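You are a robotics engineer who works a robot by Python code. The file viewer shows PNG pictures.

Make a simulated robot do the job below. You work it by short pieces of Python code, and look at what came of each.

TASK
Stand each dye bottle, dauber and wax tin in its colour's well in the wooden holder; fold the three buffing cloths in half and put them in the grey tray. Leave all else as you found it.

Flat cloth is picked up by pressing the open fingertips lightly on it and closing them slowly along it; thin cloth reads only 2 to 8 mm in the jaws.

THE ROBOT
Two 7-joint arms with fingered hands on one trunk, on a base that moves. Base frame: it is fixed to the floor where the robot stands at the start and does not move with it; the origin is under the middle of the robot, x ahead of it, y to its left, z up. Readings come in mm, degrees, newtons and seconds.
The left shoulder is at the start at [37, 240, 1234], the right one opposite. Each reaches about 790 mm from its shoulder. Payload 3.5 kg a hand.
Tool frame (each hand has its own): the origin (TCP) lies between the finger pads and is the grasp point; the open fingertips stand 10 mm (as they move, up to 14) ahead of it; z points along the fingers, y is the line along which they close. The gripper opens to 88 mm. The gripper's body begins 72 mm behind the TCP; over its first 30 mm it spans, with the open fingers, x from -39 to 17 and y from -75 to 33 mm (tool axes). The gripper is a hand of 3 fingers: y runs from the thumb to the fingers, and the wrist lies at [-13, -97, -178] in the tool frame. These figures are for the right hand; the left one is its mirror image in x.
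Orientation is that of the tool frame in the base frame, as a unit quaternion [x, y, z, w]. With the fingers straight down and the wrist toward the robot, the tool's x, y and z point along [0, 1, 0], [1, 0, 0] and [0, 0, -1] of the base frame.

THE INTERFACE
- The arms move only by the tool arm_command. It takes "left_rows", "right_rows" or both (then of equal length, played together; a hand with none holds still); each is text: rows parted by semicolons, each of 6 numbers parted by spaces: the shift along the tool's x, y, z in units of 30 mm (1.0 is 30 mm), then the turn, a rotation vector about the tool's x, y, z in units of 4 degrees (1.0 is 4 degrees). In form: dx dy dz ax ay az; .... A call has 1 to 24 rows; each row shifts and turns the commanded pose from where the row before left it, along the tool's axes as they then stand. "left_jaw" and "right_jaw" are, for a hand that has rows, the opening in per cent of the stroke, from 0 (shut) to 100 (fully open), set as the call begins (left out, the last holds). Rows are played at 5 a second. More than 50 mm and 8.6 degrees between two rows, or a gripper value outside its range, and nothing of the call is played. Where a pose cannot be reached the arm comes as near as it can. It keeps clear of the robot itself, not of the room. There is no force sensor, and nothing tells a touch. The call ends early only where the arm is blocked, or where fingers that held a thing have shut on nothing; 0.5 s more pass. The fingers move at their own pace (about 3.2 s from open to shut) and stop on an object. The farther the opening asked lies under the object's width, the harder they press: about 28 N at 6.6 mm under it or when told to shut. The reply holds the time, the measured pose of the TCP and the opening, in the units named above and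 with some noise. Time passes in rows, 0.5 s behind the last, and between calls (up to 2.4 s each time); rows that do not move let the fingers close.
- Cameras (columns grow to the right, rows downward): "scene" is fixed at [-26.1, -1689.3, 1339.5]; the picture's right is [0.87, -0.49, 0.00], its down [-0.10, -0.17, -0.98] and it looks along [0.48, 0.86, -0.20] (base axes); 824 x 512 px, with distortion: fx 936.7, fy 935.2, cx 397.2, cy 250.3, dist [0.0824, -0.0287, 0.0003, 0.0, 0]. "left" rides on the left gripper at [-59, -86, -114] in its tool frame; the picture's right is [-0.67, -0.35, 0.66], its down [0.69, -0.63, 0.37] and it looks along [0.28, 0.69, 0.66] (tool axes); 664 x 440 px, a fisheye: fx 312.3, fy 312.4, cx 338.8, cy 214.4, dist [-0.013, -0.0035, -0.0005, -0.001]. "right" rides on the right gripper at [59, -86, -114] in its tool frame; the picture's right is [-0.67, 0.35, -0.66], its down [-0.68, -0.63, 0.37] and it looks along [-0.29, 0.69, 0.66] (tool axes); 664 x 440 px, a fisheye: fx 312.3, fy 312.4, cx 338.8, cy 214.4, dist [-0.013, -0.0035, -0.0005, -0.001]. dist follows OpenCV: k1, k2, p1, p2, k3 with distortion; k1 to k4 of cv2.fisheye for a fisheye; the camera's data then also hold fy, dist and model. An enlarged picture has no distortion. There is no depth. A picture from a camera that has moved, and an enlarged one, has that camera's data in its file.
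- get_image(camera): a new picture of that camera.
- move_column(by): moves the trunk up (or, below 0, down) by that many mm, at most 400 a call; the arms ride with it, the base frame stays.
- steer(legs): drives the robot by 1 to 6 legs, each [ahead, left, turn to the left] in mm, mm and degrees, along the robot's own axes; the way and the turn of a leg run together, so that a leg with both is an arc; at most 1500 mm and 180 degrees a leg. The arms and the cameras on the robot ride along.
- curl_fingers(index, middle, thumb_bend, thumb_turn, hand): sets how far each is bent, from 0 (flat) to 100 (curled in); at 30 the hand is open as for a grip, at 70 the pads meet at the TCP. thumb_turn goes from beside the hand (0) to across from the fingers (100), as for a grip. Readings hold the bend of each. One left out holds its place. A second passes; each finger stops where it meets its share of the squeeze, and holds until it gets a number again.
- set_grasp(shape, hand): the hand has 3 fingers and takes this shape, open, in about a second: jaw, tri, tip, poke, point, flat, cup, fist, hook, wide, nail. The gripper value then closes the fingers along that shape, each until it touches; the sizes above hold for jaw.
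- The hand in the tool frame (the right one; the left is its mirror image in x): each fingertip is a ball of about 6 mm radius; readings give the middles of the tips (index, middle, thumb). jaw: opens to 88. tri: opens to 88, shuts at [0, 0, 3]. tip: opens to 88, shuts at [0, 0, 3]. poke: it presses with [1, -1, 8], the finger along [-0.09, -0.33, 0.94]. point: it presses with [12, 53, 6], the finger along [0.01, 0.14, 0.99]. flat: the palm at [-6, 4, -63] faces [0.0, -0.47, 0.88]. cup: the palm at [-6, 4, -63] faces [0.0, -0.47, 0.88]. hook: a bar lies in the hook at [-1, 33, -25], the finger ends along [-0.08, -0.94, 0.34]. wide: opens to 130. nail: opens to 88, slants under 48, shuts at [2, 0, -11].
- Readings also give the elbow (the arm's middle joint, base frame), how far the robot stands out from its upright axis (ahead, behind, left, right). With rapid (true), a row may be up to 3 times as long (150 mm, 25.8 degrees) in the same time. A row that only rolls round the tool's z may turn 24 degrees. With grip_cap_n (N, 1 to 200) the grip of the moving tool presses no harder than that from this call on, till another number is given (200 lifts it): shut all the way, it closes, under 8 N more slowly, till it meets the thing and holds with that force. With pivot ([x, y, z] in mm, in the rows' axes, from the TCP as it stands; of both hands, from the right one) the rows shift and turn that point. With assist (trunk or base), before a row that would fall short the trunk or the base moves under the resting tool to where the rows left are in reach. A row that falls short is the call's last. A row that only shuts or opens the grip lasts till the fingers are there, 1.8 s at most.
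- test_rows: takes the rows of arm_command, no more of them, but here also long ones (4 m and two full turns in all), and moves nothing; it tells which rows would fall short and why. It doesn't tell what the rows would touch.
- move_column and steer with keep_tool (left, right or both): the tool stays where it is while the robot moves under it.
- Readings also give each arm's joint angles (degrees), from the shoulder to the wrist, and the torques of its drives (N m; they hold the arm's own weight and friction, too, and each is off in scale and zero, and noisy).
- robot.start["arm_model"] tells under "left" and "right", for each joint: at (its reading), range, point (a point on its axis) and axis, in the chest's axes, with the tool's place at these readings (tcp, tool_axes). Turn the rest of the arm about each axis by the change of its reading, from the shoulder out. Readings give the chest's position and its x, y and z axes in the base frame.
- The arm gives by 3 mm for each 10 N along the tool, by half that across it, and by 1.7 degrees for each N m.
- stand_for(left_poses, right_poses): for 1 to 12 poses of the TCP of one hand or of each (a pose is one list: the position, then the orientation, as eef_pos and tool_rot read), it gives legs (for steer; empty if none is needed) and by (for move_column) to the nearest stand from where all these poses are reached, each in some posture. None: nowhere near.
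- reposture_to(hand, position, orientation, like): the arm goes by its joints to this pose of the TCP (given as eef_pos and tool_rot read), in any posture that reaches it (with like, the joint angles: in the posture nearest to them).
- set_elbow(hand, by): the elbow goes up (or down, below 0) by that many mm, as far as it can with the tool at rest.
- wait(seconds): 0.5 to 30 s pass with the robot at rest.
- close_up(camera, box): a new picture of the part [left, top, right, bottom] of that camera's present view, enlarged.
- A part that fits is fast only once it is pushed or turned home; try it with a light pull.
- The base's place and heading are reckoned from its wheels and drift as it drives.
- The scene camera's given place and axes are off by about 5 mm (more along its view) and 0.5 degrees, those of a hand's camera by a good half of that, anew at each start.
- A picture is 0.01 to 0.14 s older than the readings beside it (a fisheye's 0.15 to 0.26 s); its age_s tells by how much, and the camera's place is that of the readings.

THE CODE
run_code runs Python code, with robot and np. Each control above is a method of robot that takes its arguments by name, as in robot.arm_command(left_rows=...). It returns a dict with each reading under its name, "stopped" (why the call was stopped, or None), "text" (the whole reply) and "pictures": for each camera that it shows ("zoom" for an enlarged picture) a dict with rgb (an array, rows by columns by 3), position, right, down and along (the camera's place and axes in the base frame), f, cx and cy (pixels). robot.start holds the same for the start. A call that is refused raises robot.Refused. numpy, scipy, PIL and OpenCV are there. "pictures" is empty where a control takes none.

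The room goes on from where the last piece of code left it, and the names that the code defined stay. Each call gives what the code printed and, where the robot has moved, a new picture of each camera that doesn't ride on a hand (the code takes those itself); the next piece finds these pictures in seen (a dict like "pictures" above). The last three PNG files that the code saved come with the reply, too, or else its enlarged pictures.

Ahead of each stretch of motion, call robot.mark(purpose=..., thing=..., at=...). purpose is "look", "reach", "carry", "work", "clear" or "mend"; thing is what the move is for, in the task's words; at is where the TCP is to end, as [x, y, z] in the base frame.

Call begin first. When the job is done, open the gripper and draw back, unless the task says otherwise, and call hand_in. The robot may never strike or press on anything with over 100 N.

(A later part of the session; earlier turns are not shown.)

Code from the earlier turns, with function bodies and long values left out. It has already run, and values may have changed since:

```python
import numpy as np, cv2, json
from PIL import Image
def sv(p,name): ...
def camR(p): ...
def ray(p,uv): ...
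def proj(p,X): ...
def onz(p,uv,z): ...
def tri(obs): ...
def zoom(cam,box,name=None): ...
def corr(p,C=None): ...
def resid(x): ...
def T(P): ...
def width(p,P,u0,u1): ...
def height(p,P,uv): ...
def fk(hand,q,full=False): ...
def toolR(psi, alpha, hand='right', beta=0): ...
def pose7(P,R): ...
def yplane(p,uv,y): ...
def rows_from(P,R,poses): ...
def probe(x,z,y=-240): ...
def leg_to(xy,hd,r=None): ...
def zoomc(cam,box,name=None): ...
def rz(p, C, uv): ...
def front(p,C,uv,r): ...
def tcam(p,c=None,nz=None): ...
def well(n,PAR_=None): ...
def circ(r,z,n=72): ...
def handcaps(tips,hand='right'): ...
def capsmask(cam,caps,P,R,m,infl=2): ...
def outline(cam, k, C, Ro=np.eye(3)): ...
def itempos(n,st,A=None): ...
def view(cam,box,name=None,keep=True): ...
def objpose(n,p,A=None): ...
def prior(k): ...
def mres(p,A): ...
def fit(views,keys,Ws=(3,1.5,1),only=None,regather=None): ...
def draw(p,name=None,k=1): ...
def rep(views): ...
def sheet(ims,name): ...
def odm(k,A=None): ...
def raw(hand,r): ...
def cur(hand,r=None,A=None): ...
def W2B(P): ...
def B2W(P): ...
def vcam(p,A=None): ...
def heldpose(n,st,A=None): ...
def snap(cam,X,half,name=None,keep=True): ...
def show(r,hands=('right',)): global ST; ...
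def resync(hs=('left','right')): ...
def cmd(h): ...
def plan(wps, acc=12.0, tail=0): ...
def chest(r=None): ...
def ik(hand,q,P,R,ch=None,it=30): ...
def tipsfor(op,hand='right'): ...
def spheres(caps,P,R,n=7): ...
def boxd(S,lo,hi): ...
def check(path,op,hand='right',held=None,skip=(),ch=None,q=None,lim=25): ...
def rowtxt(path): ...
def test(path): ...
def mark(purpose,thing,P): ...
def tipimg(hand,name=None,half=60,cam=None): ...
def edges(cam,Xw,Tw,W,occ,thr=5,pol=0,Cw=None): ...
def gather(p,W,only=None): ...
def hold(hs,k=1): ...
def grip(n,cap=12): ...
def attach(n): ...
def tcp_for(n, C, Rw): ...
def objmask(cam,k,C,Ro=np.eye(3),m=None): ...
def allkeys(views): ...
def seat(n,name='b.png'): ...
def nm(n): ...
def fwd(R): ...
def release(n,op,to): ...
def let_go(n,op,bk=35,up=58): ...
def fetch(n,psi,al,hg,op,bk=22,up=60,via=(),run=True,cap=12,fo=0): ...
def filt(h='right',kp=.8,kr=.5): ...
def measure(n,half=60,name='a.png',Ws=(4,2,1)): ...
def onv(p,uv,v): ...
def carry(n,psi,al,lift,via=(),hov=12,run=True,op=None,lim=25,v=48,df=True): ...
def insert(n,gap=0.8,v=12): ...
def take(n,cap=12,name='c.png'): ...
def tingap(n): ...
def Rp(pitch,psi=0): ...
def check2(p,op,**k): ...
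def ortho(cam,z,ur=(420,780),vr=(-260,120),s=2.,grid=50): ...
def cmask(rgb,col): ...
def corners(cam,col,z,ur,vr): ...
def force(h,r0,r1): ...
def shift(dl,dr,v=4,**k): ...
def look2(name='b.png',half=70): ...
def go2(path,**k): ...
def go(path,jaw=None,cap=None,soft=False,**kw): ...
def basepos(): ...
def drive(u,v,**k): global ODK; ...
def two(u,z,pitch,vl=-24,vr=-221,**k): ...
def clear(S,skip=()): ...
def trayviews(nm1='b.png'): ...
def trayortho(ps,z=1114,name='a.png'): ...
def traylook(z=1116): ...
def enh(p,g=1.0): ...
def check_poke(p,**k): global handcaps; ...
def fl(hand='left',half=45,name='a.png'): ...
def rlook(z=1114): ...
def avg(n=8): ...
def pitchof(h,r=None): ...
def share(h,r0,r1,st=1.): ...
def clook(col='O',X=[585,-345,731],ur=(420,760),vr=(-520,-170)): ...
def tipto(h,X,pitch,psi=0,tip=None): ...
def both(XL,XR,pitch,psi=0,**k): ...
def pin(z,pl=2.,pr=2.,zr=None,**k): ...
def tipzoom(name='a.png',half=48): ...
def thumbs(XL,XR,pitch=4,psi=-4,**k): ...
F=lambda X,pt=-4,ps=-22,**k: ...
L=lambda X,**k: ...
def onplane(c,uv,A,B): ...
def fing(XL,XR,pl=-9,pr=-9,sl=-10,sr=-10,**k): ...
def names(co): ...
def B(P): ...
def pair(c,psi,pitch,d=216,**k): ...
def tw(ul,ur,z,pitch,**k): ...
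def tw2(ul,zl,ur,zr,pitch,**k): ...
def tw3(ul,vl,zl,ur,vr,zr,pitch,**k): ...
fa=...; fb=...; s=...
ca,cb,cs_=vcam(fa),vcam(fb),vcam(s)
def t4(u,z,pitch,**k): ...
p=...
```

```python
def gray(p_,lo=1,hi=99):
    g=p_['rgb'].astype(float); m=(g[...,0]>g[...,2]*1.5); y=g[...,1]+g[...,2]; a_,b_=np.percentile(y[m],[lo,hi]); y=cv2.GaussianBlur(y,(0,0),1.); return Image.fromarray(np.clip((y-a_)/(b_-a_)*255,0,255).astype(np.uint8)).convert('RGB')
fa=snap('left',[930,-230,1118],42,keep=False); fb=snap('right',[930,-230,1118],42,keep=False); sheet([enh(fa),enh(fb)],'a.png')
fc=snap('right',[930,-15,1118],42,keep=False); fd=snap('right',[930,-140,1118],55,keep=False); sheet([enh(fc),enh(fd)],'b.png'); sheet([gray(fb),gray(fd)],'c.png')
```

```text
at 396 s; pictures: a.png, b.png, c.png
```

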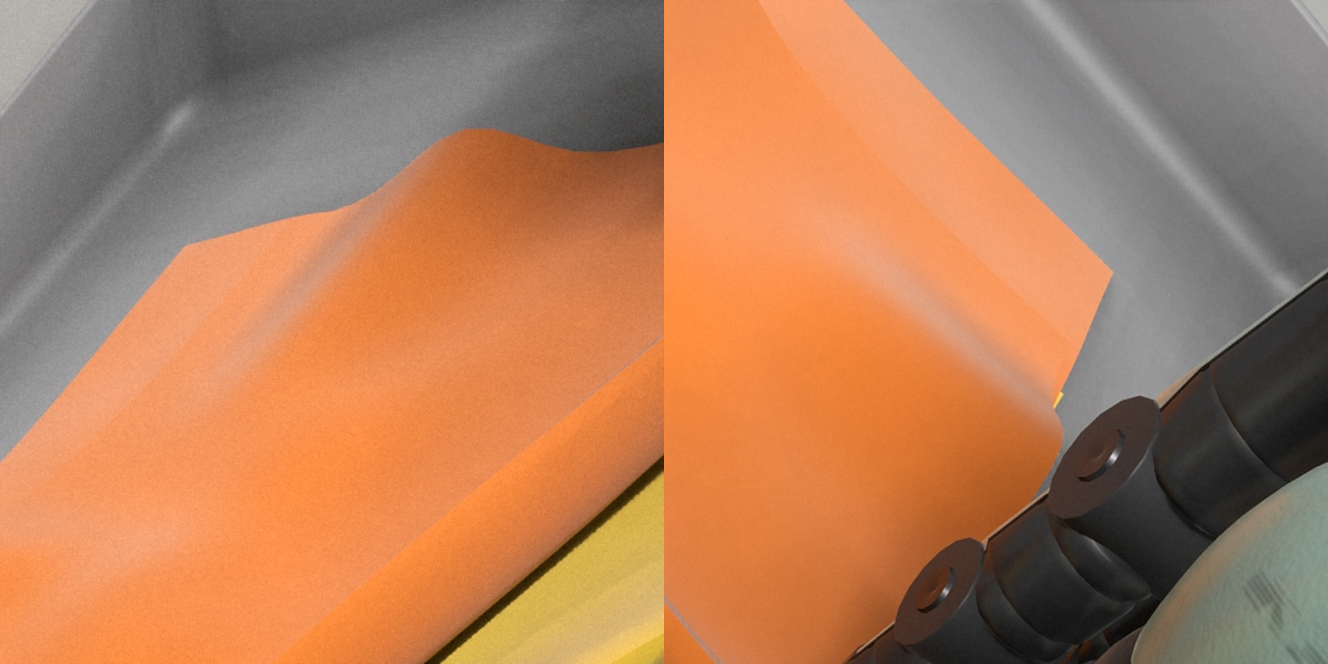

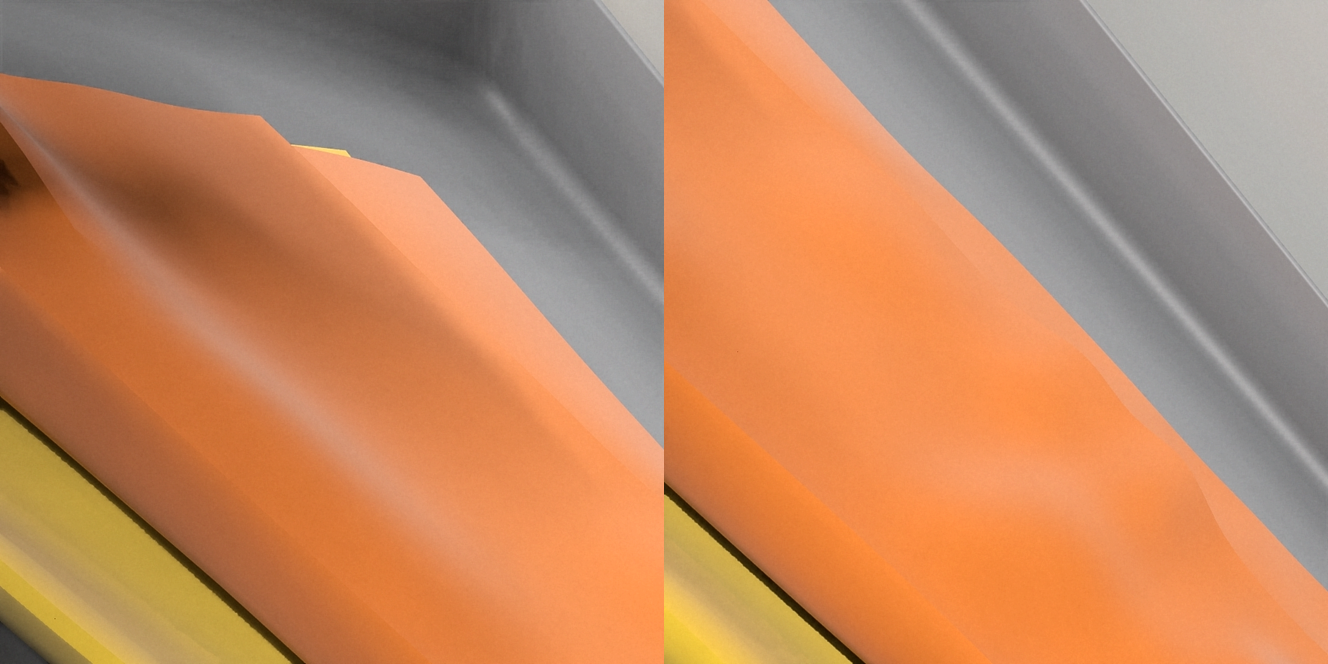

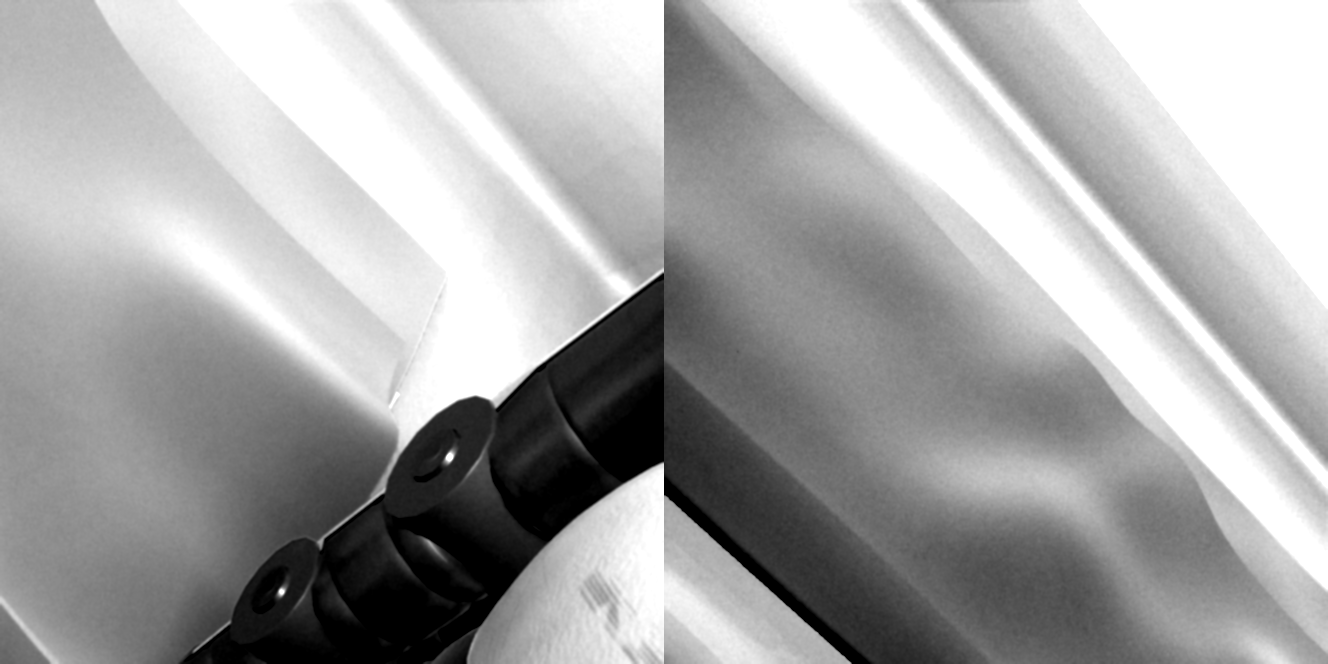

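```python
p=plan([t4(861,1138,2,v=1.6,b=1),t4(862,1172,6,v=16,b=14),t4(885,1190,20,v=20)],acc=6)
if check2(p,18,lim=25):
    mark('clear','orange buffing cloth',[885,-17,1190]); r1=go(p,jaw=18,soft=True)
    a,b=traylook(1118)
    fa=snap('left',[905,-10,1118],65,keep=False); fb=snap('right',[905,-235,1118],65,keep=False); sheet([enh(fa),enh(fb)],'c.png')
```

```text
left rows 13 ik err 0.3 elbow z [1242, 1243, 1244, 1246, 1250, 1255, 1258, 1258, 1256, 1254, 1252, 1251, 1250] q [ 85.  41. -55.  82.  64. -86.  83.]
   ['hand-trayF 12 @1', 'hand-shelf 16 @1']
right rows 13 ik err 0.3 elbow z [1174, 1176, 1177, 1179, 1183, 1187, 1189, 1189, 1187, 1185, 1182, 1181, 1181] q [ 73.  30. -31.  82.  54. -98.  72.]
   ['hand-trayF 12 @1', 'hand-shelf 16 @1']
TEST every row is in reach
t 398.8 stopped None chest [ 213.54 -121.12 1233.5 ] bow 3.5 trunk [-309.0, 145.0]
  left P [ 884.36  -16.69 1190.5 ] open 17.2 elbow [ 556.  213. 1252.] q [84.5, 41.1, -54.7, 82.5, 64.7, -87.3, 83.3]
  right P [ 885.33 -236.9  1190.2 ] open 20.1 elbow [ 556. -427. 1181.] q [72.6, 29.9, -30.4, 82.4, 54.2, -98.5, 71.7]
   err [-0.64  0.31  0.5 ] [ 0.11  0.08 -0.01] [[-5.7, 14.4, 2.6], [9.1, 14.4, 3.0], [0.0, -15.6, 3.2]]
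   err [ 0.33 -0.9   0.2 ] [-0.08 -0.07  0.05] [[4.7, 15.3, 3.2], [-9.6, 14.8, 2.9], [-0.4, -15.4, 2.3]]
at 399 s; pictures: scene, b.png, a.png, c.png
```

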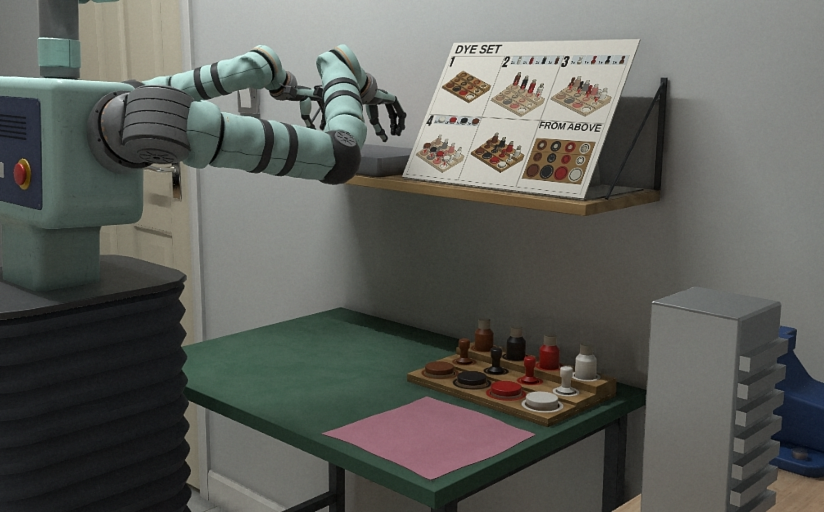

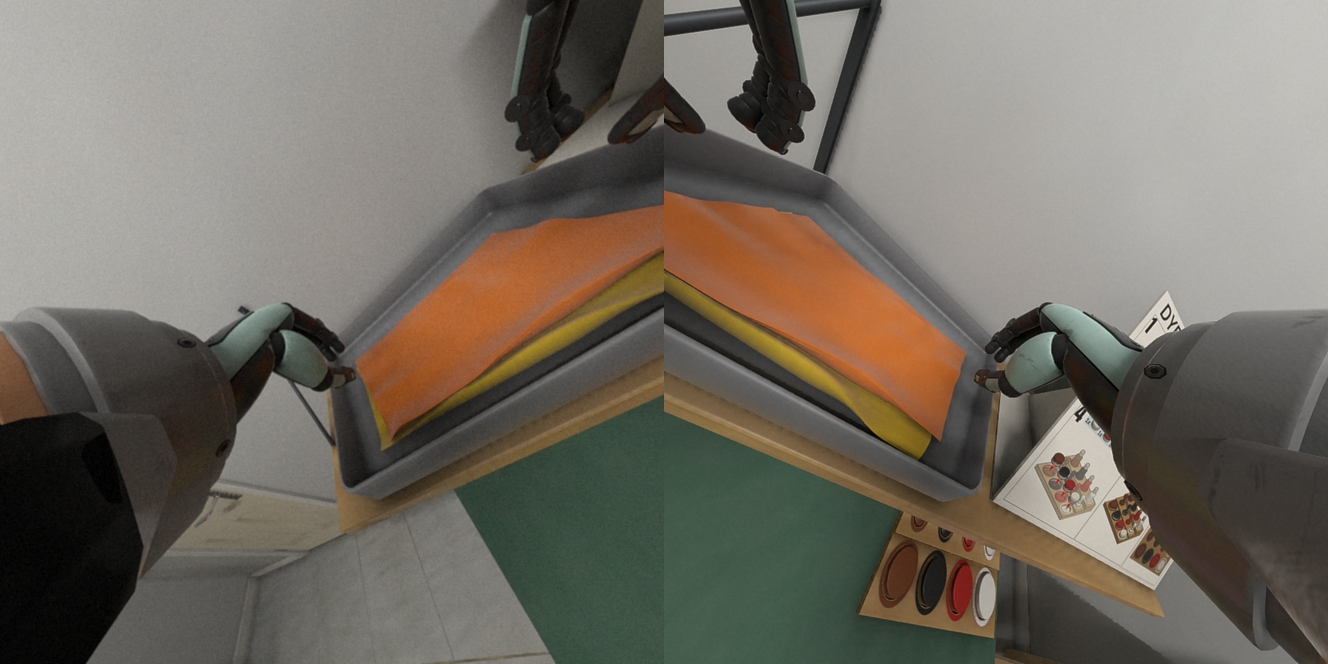

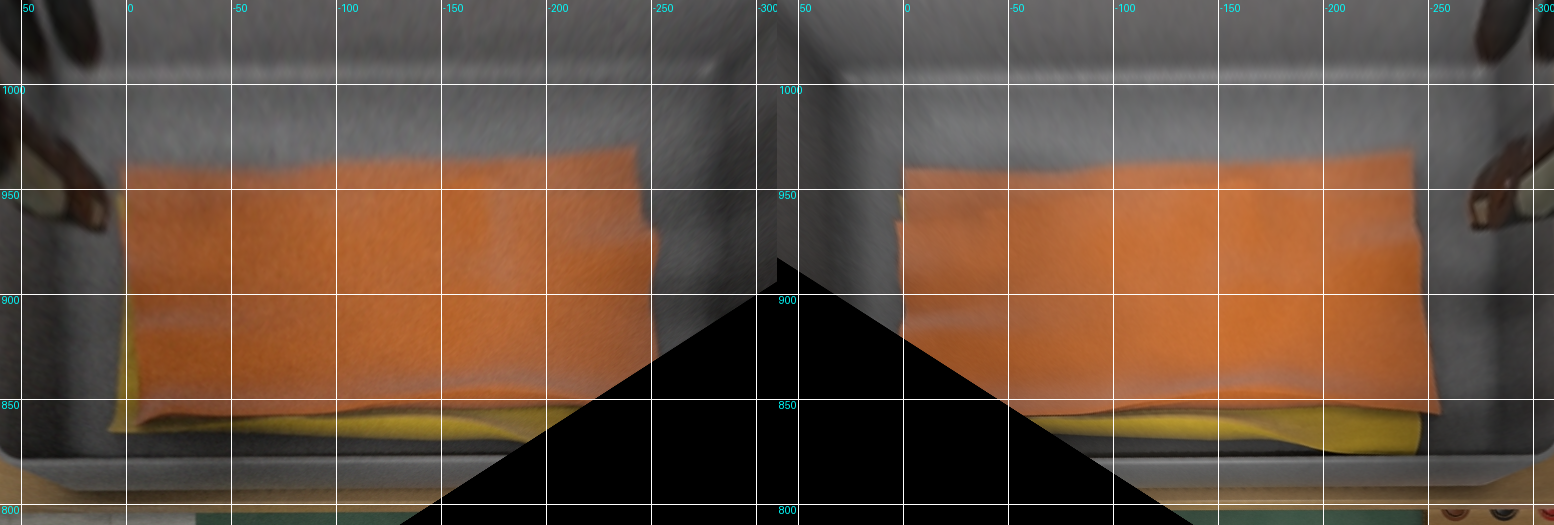

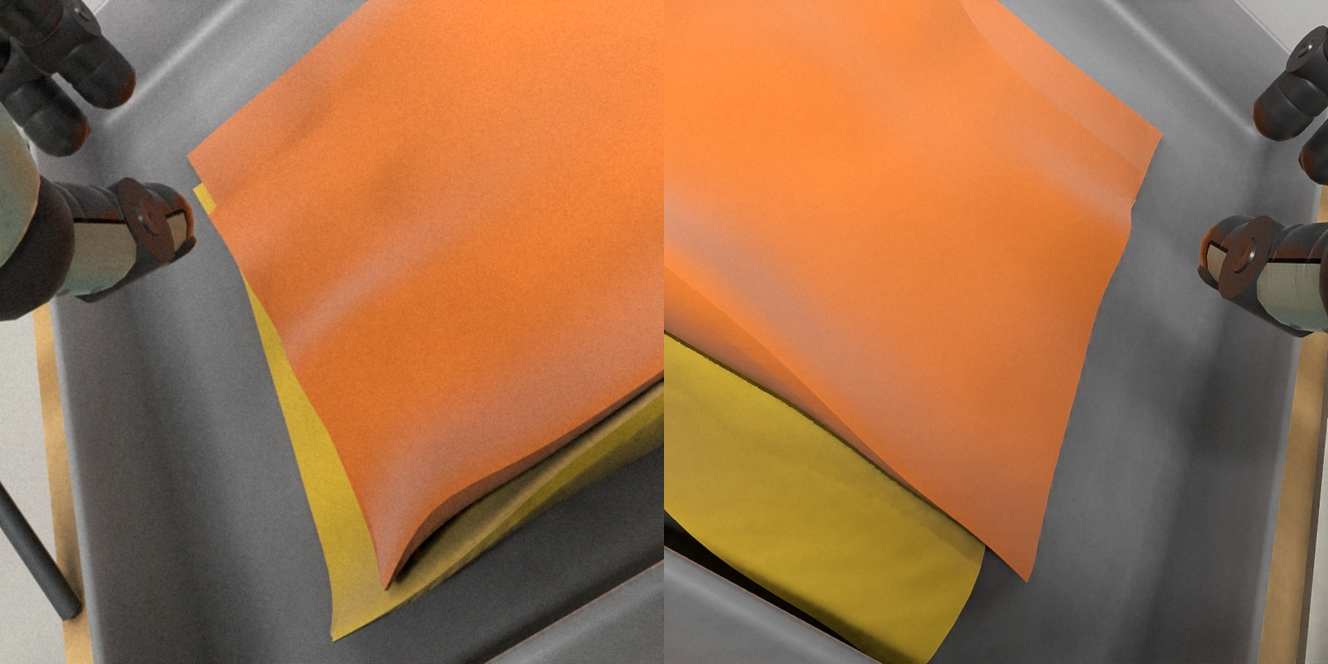

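```python
mark('work','orange buffing cloth',[943,-18,1126])
for h in('left','right'): r=robot.set_grasp(shape='poke',hand=h); show(r,(h,)); print(r[h+'_fingertips'])
for h in('left','right'): filt(h,.8,.5)
p=plan([tw3(918,-18,1150,929,-226,1150,26,v=20,b=10),tw3(921,-18,1131,932,-226,1131,26,v=9)],acc=6)
if check_poke(p,lim=25):
    r0=go(p,soft=True)
    sheet([tipimg('left',half=35),tipimg('right',half=35)],'a.png'); sheet([enh(snap('right',cur('left')[0],35,keep=False)),enh(snap('left',cur('right')[0],35,keep=False))],'b.png')
```

```text
t 400.4 stopped None chest [ 213.47 -120.99 1233.5 ] bow 3.5 trunk [-309.0, 145.0]
  left P [ 884.29  -16.56 1190.5 ] open 0.0 elbow [ 556.  213. 1252.] q [84.5, 41.1, -54.7, 82.5, 64.7, -87.3, 83.3]
[[-0.8, 3.6, 4.1], [8.2, -1.6, -34.5], [-10.1, 1.6, -32.7]]
t 402.0 stopped None chest [ 213.47 -120.99 1233.5 ] bow 3.5 trunk [-309.0, 145.0]
  right P [ 885.26 -236.78 1190.  ] open 0.0 elbow [ 556. -427. 1181.] q [72.6, 29.9, -30.4, 82.4, 54.2, -98.5, 71.7]
[[1.2, 2.4, 2.5], [-8.0, -3.1, -34.4], [11.9, 0.9, -32.3]]
left rows 8 ik err 0.2 elbow z [1246, 1241, 1233, 1227, 1223, 1220, 1216, 1213] q [ 79.  37. -58.  76.  47. -72.  83.]
   ['hand-shelf 14 @8']
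right rows 8 ik err 0.2 elbow z [1178, 1175, 1172, 1169, 1167, 1165, 1162, 1159] q [ 70.  27. -37.  71.  38. -76.  68.]
   ['hand-shelf 14 @8']
TEST every row is in reach
t 404.1 stopped None chest [ 213.5 -120.9 1234.5] bow 3.5 trunk [-309.0, 145.0]
  left P [ 920.73  -17.73 1130.6 ] open 0.0 elbow [ 557.  203. 1216.] q [79.1, 37.3, -58.7, 76.4, 47.8, -73.0, 83.4]
  right P [ 932.25 -225.71 1131.3 ] open 0.0 elbow [ 554. -412. 1160.] q [69.9, 26.5, -36.6, 72.1, 37.3, -76.9, 68.1]
   err [-0.27  0.27 -0.4 ] [-0.11  0.35 -0.06] [[-1.7, 0.9, 2.5], [8.7, -3.2, -38.7], [-5.6, -3.1, -33.4]]
   err [0.25 0.29 0.3 ] [-0.27 -0.05  0.  ] [[2.0, -0.8, 2.1], [-8.4, -2.6, -39.2], [4.9, -3.0, -33.9]]
at 404 s; pictures: scene, a.png, b.png
```

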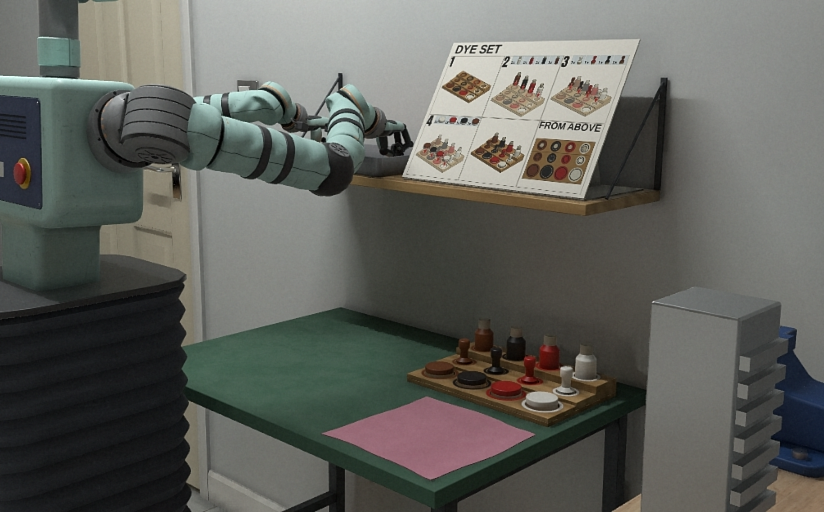

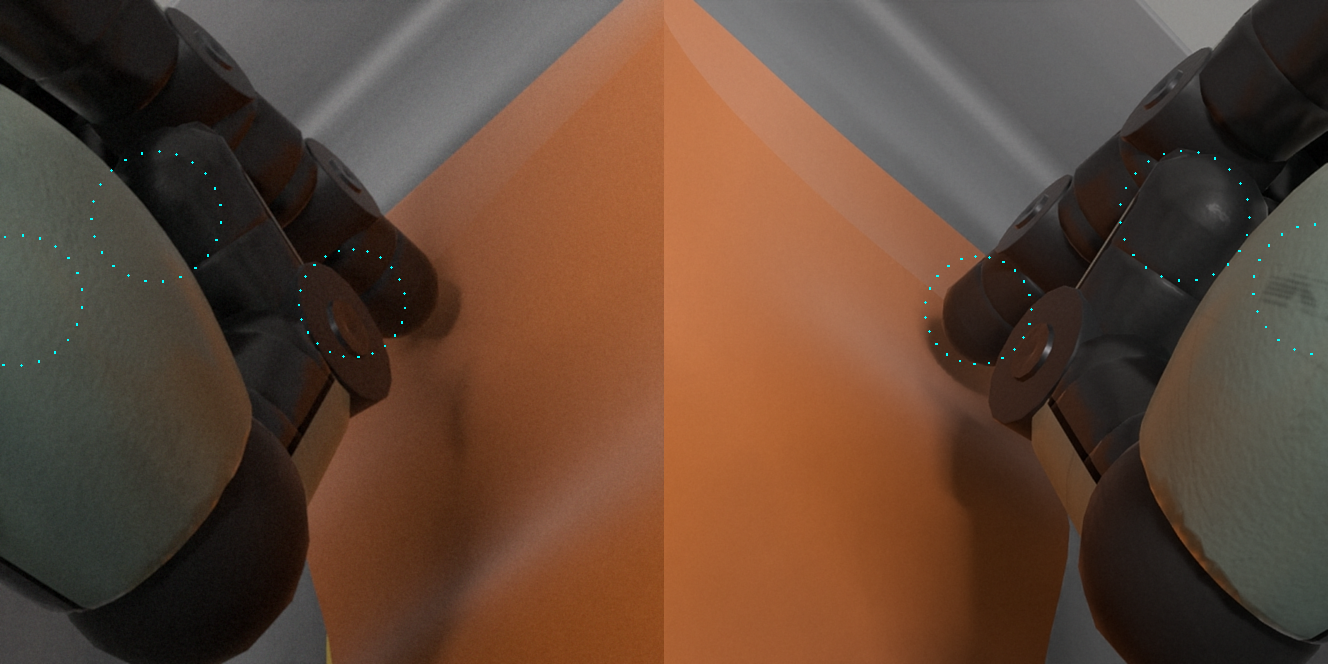

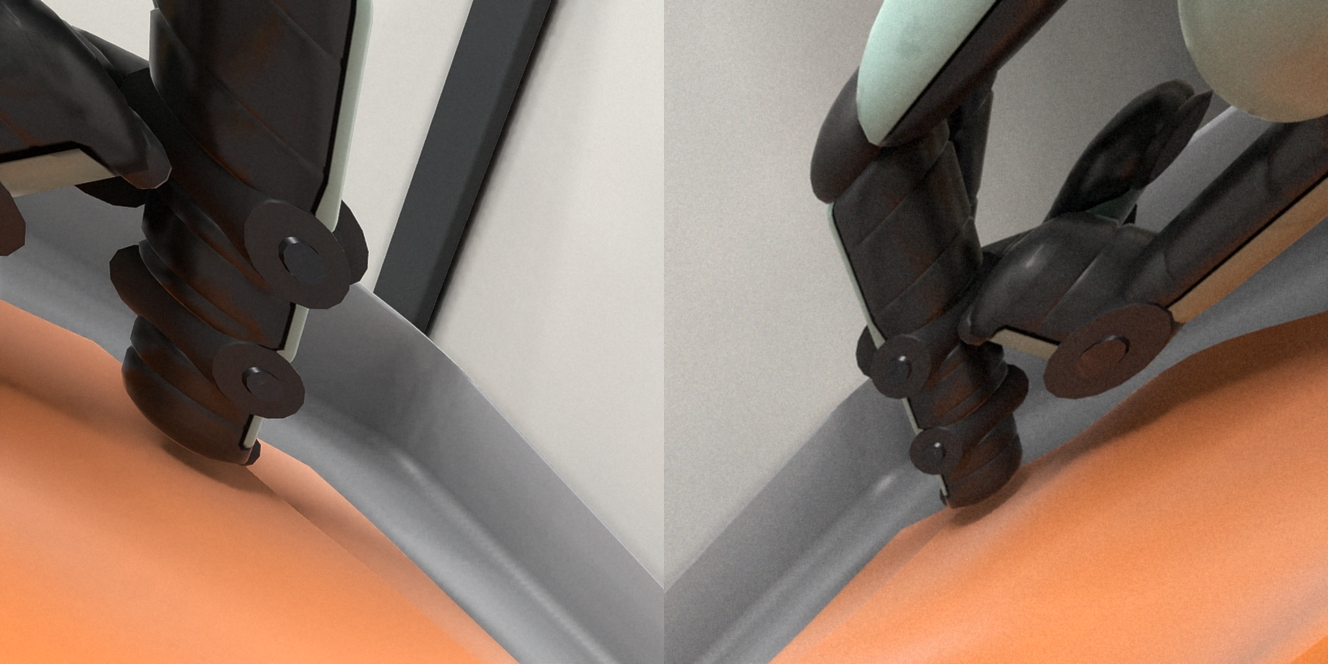

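```python
ws=[tw3(921,-18,1128,932,-226,1128,26),tw3(921,-18,1125.6,932,-226,1125.4,26),tw3(922,-18,1125.4,933,-226,1125.2,26),tw3(927,-18,1125.4,936,-226,1125.2,26),tw3(933,-18,1125.4,940,-226,1125,26),tw3(939,-18,1125.4,944,-226,1124.5,26),tw3(943,-18,1125.4,947,-226,1124,26)]
p={h:[w_[h] for w_ in ws] for h in('left','right')}
if check_poke(p,lim=10):
    r1=go(p,soft=True)
    for h in('left','right'): print(h,force(h,r0,r1).round(1))
    a,b=traylook(1118)
    sheet([enh(snap('right',[950,-15,1118],40,keep=False)),enh(snap('left',[955,-230,1118],40,keep=False))],'c.png')
```

```text
left rows 7 ik err 0.2 elbow z [1213, 1211, 1212, 1212, 1214, 1215, 1216] q [ 80.  34. -60.  68.  46. -66.  79.]
   ['hand-shelf 8 @3']
right rows 7 ik err 0.1 elbow z [1157, 1156, 1156, 1158, 1160, 1163, 1164] q [ 72.  25. -38.  65.  36. -71.  66.]
   ['hand-shelf 7 @7']
TEST every row is in reach
t 406.0 stopped None chest [ 212.93 -121.05 1234.5 ] bow 3.5 trunk [-309.0, 145.0]
  left P [ 943.04  -17.69 1125.2 ] open 0.0 elbow [ 562.  186. 1217.] q [80.3, 34.1, -59.1, 68.0, 46.6, -67.3, 78.9]
  right P [ 946.51 -226.13 1124.3 ] open 0.0 elbow [ 556. -403. 1165.] q [71.3, 25.2, -37.4, 66.4, 36.0, -72.3, 65.9]
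   err [ 0.04  0.31 -0.2 ] [ 0.04  0.32 -0.02] [[-2.2, 0.6, 1.5], [8.7, -3.2, -38.7], [-5.6, -3.1, -33.4]]
   err [-0.49 -0.13  0.3 ] [-0.36 -0.12 -0.02] [[2.0, -0.8, 2.1], [-8.4, -2.6, -39.2], [4.9, -3.0, -33.9]]
left [ 6.  -2.2 -0.8]
right [-0.3 -0.5  1.6]
at 406 s; pictures: scene, b.png, a.png, c.png
```

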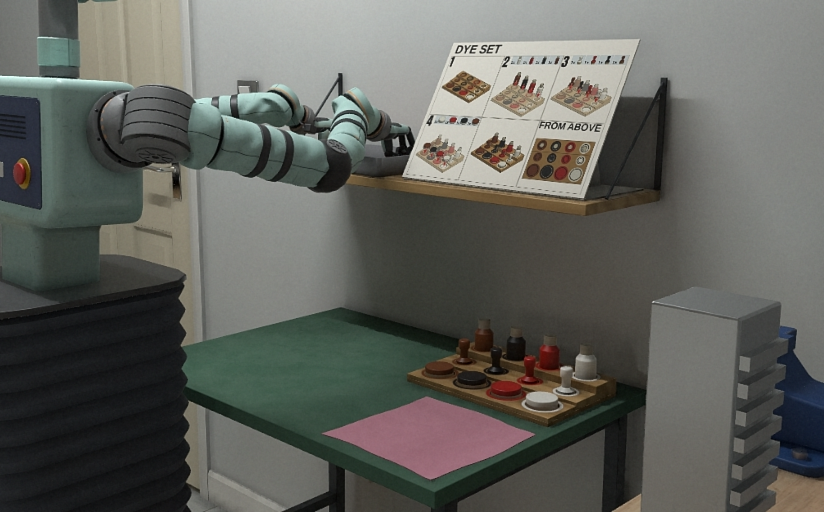

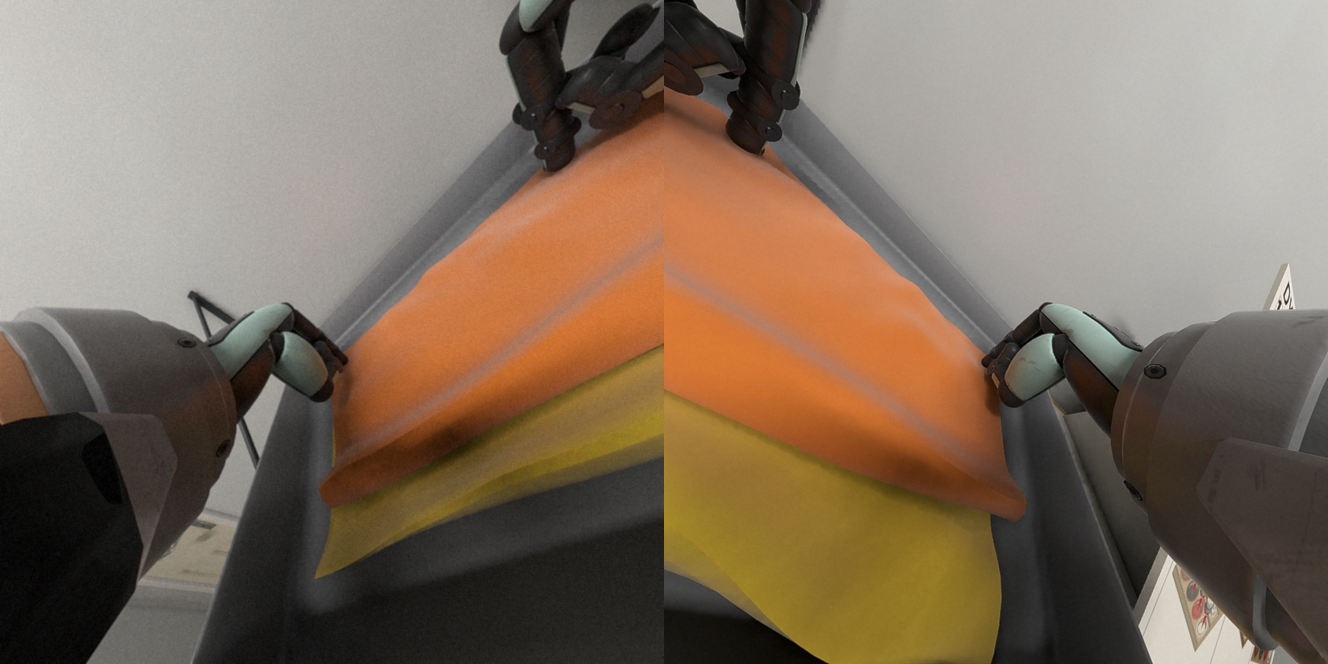

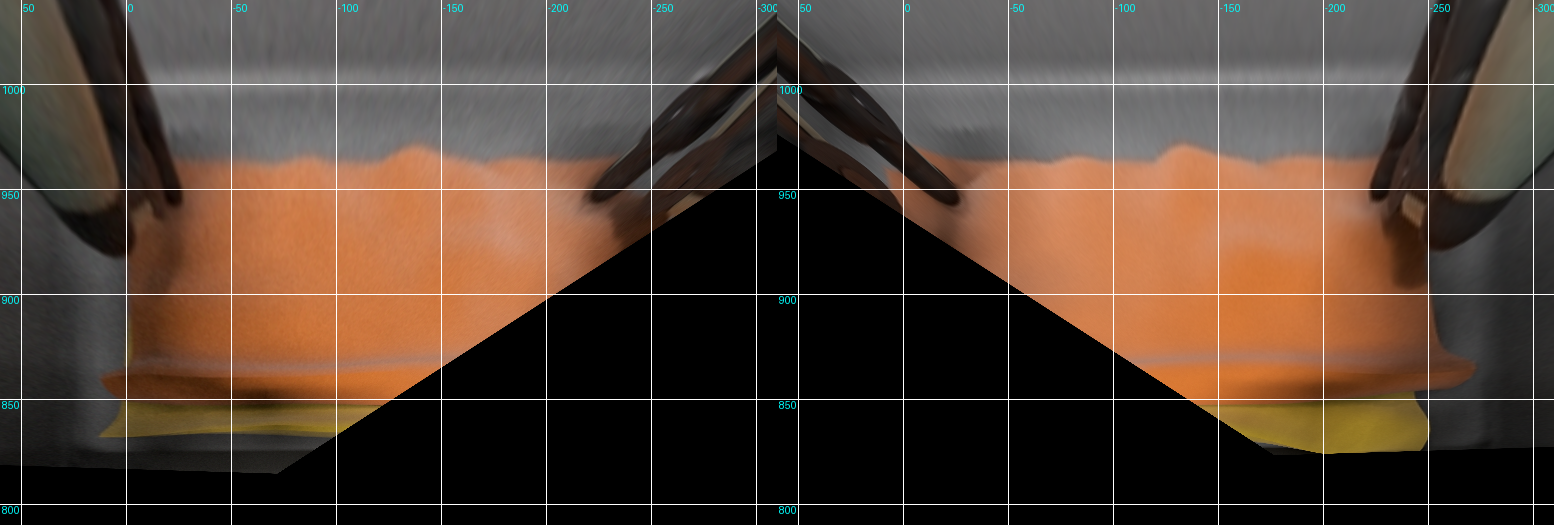

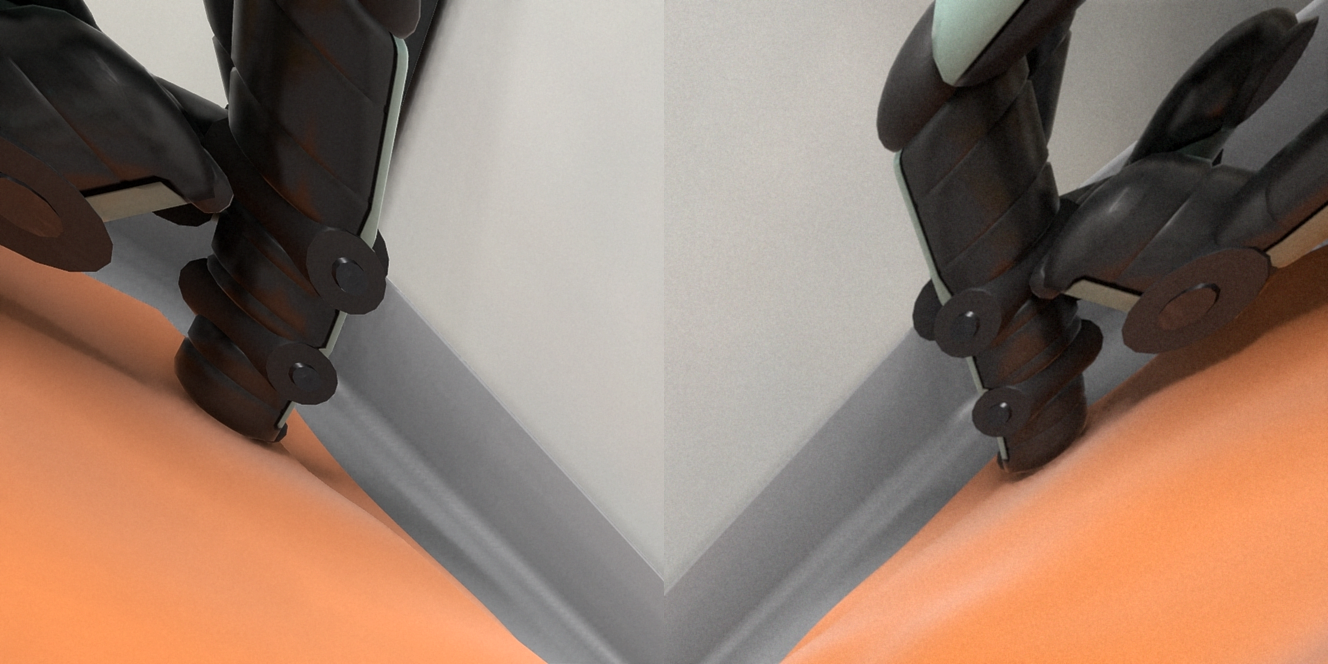

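```python
p=plan([tw3(943,-18,1160,946,-226,1160,26,v=14,b=18),tw3(850,-22,1225,850,-228,1225,16,v=32)],acc=8)
if check_poke(p,lim=10):
    mark('clear','orange buffing cloth',[850,-22,1225]); r1=go(p,soft=True)
    a,b=traylook(1118)
    fa=snap('left',[905,-10,1118],65,keep=False); fb=snap('right',[905,-235,1118],65,keep=False); sheet([enh(fa),enh(fb)],'c.png')
```

```text
left rows 10 ik err 0.2 elbow z [1218, 1224, 1230, 1236, 1240, 1247, 1256, 1264, 1270, 1273] q [ 88.  43. -53.  86.  75. -97.  87.]
   []
right rows 10 ik err 0.2 elbow z [1167, 1173, 1179, 1182, 1182, 1184, 1186, 1189, 1192, 1193] q [  75.   28.  -26.   86.   63. -114.   78.]
   ['hand-shelf 9 @1']
TEST every row is in reach
t 408.5 stopped None chest [ 213.06 -120.98 1234.2 ] bow 3.5 trunk [-309.0, 145.0]
  left P [ 850.24  -20.78 1225.2 ] open 0.0 elbow [ 553.  217. 1277.] q [88.6, 43.4, -53.5, 86.9, 75.9, -97.3, 87.6]
  right P [ 850.26 -228.21 1225.  ] open 0.0 elbow [ 560. -419. 1196.] q [75.3, 29.0, -26.8, 86.9, 64.1, -113.9, 78.3]
   err [0.24 1.22 0.2 ] [ 0.07 -0.19 -0.02] [[-1.9, 0.2, 3.1], [8.7, -3.2, -38.7], [-5.6, -3.1, -33.4]]
   err [ 0.26 -0.21  0.  ] [-0.06 -0.43  0.05] [[2.3, -0.6, 2.8], [-8.4, -2.6, -39.2], [4.9, -3.0, -33.9]]
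at 408 s; pictures: scene, b.png, a.png, c.png
```

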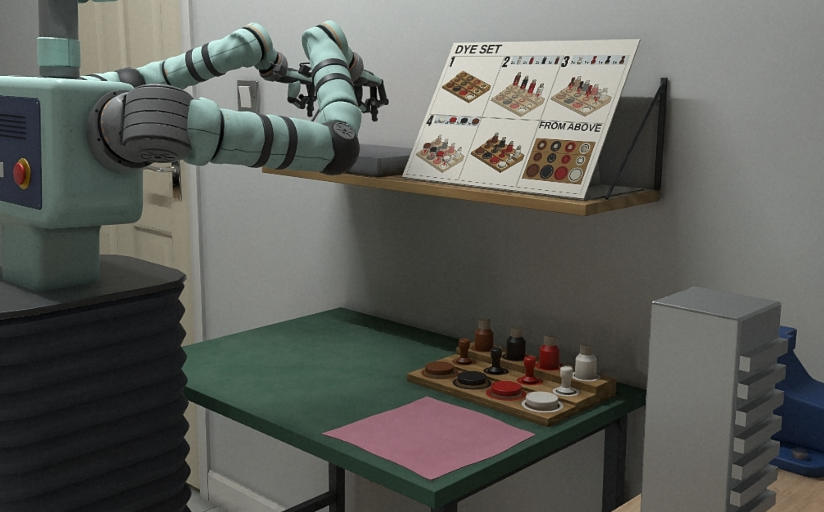

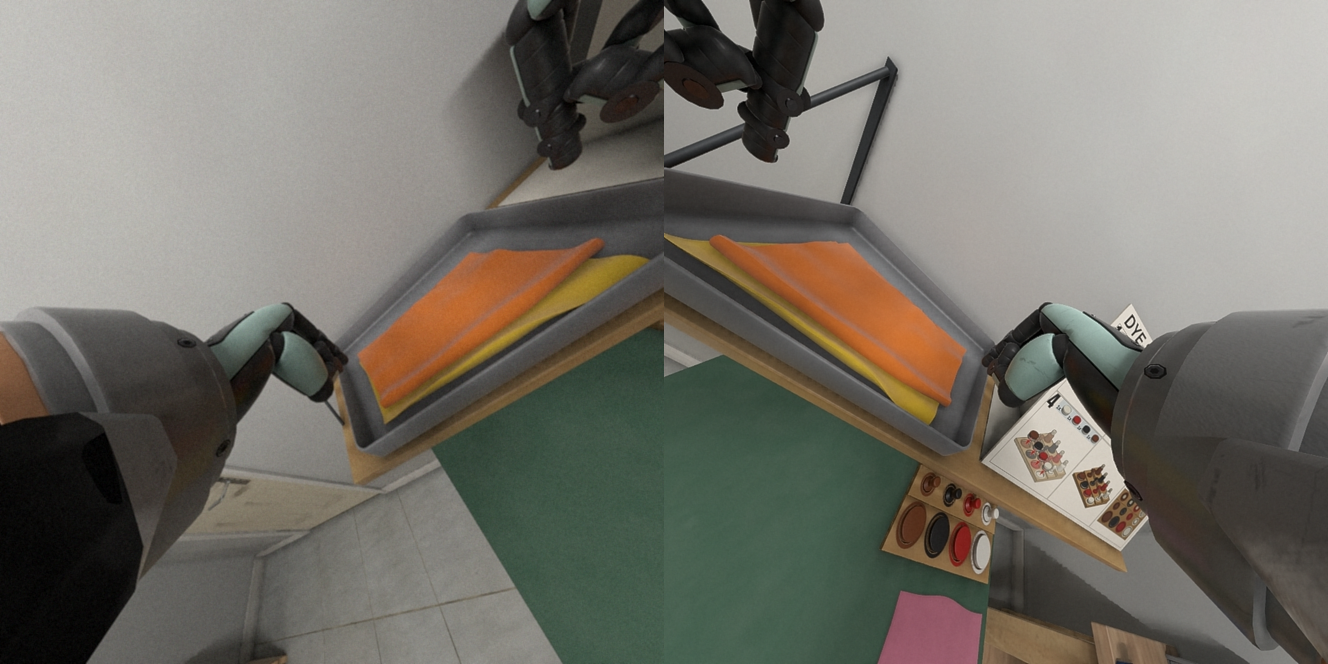

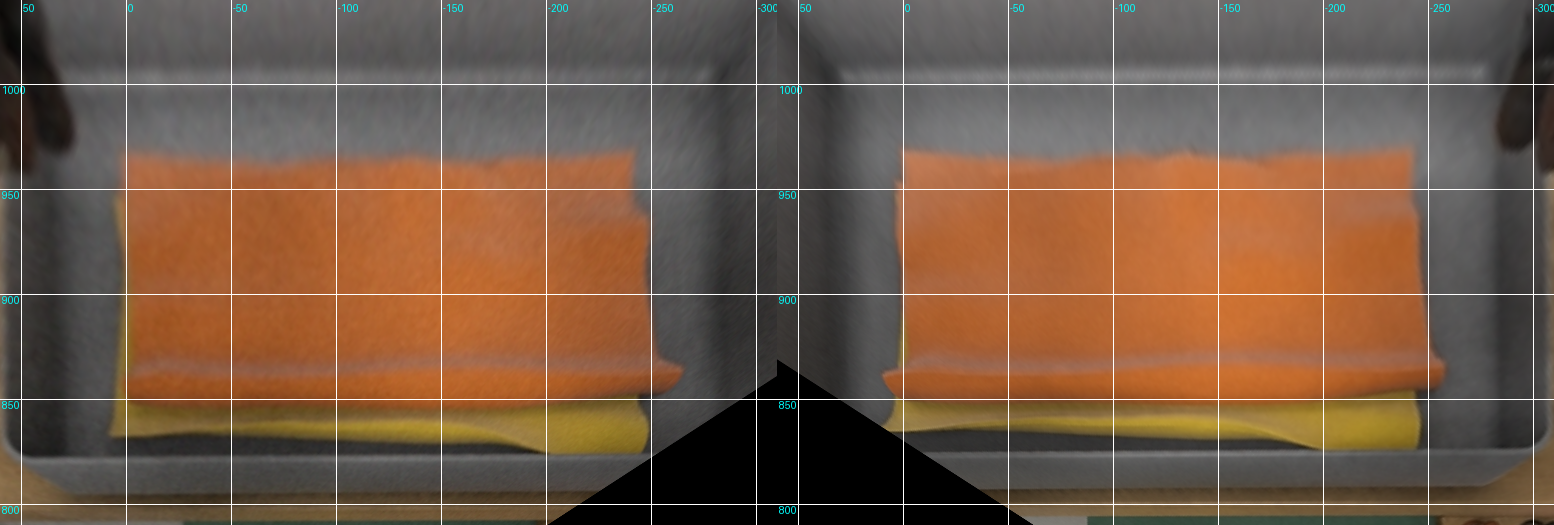

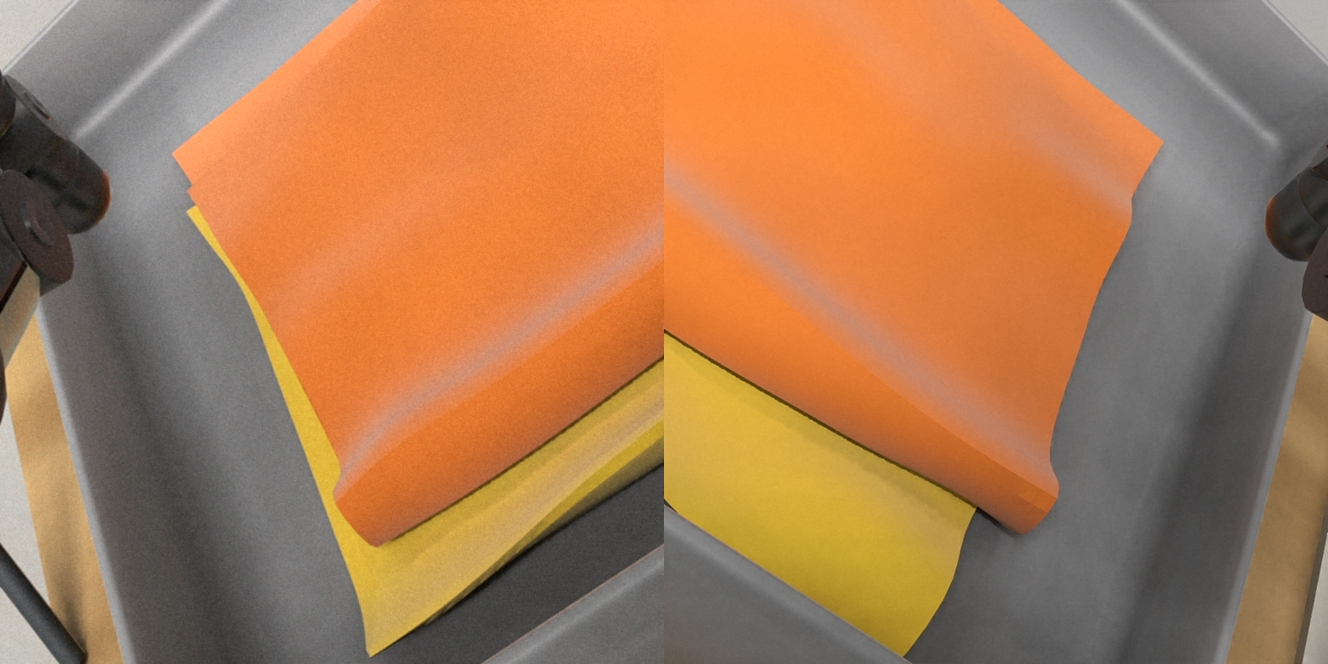

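```python
mark('reach','pink buffing cloth',[578,-528,744])
for h in('left','right'): r=robot.set_grasp(shape='jaw',hand=h); show(r,(h,))
p=plan([tw3(690,-50,1205,690,-250,1205,12,v=45,b=90),tw3(603,-160,930,603,-355,930,0,v=45,b=70),tw3(596,-170,805,596,-365,805,-4,v=32)],acc=9)
if check2(p,88,lim=50):
    go(p,jaw=88)
    print(basepos()); drive(204,-480)
    for h in('left','right'): print(cur(h)[0])
    s=clook('P',[585,-626,731],(420,760),(-800,-450))
```

```text
t 409.4 stopped None chest [ 213.28 -120.94 1234.2 ] bow 3.5 trunk [-309.0, 145.0]
  left P [ 850.41  -20.94 1224.9 ] open 79.2 elbow [ 553.  217. 1277.] q [88.6, 43.4, -53.5, 86.9, 75.9, -97.3, 87.6]
t 410.4 stopped None chest [ 213.28 -120.94 1234.2 ] bow 3.5 trunk [-309.0, 145.0]
  right P [ 850.16 -228.19 1225.2 ] open 78.5 elbow [ 560. -419. 1196.] q [75.4, 29.0, -26.8, 86.9, 64.1, -114.0, 78.4]
left rows 18 ik err 0.1 elbow z [1275, 1276, 1278, 1282, 1288, 1289, 1280, 1261, 1238, 1212, 1186, 1159, 1136, 1117, 1102, 1091, 1084, 1081] q [ 63.  14. -92.  94.  54. -97. 135.]
   []
right rows 18 ik err 0.2 elbow z [1192, 1186, 1177, 1168, 1162, 1155, 1133, 1095, 1055, 1026, 1009, 1002, 999, 997, 995, 992, 991, 990] q [  3.  39. -27. 117.  36. -81.  64.]
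   []
TEST every row is in reach
t 415.4 stopped None chest [ 211.28 -122.44 1233.9 ] bow 3.4 trunk [-309.0, 145.0]
  left P [ 596.68 -170.47  804.9 ] open 86.8 elbow [ 526.  115. 1085.] q [63.5, 14.5, -92.9, 93.8, 54.1, -97.1, 135.6]
  right P [ 596.35 -366.24  804.5 ] open 81.8 elbow [ 291. -562. 1010.] q [6.1, 45.2, -33.5, 117.3, 36.0, -79.6, 71.7]
   err [ 0.68 -0.47 -0.1 ] [-0.09 -0.06  0.07] [[-5.8, 47.8, 2.6], [9.5, 50.1, 2.8], [-0.3, -50.1, 1.3]]
   err [ 0.35 -1.24 -0.5 ] [-0.06 -0.31 -0.35] [[5.3, 49.2, 2.0], [-8.6, 50.6, 3.0], [-0.3, -49.7, 0.9]]
[ 219.94 -119.55    0.  ]
leg [ -16.  -360.4    0. ]
t 418.6 stopped None chest [ 192.61 -493.29 1233.9 ] bow 3.4 trunk [-309.0, 145.0]
  left P [ 577.58 -540.99  805.5 ] open 86.8 elbow [ 508. -255. 1085.] q [63.5, 14.6, -92.8, 94.1, 54.2, -97.2, 135.7]
  right P [ 577.5  -737.35  805.  ] open 81.8 elbow [ 272. -933. 1011.] q [6.1, 45.2, -33.4, 117.5, 36.1, -79.8, 71.7]
base [ 205.44 -491.1     0.  ] 16.1 [array([-3.74,  1.87,  0.5 ]), array([-3.14,  0.51,  0.  ])]
[ 577.58 -540.99  805.5 ]
[ 577.5  -737.35  805.  ]
{'fl': array([ 711.5, -507.5]), 'fr': array([ 709. , -754.5]), 'nr': array([ 459.5, -747. ]), 'nl': array([ 460.5, -502. ])}
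at 421 s; pictures: scene, a.png, b.png
```

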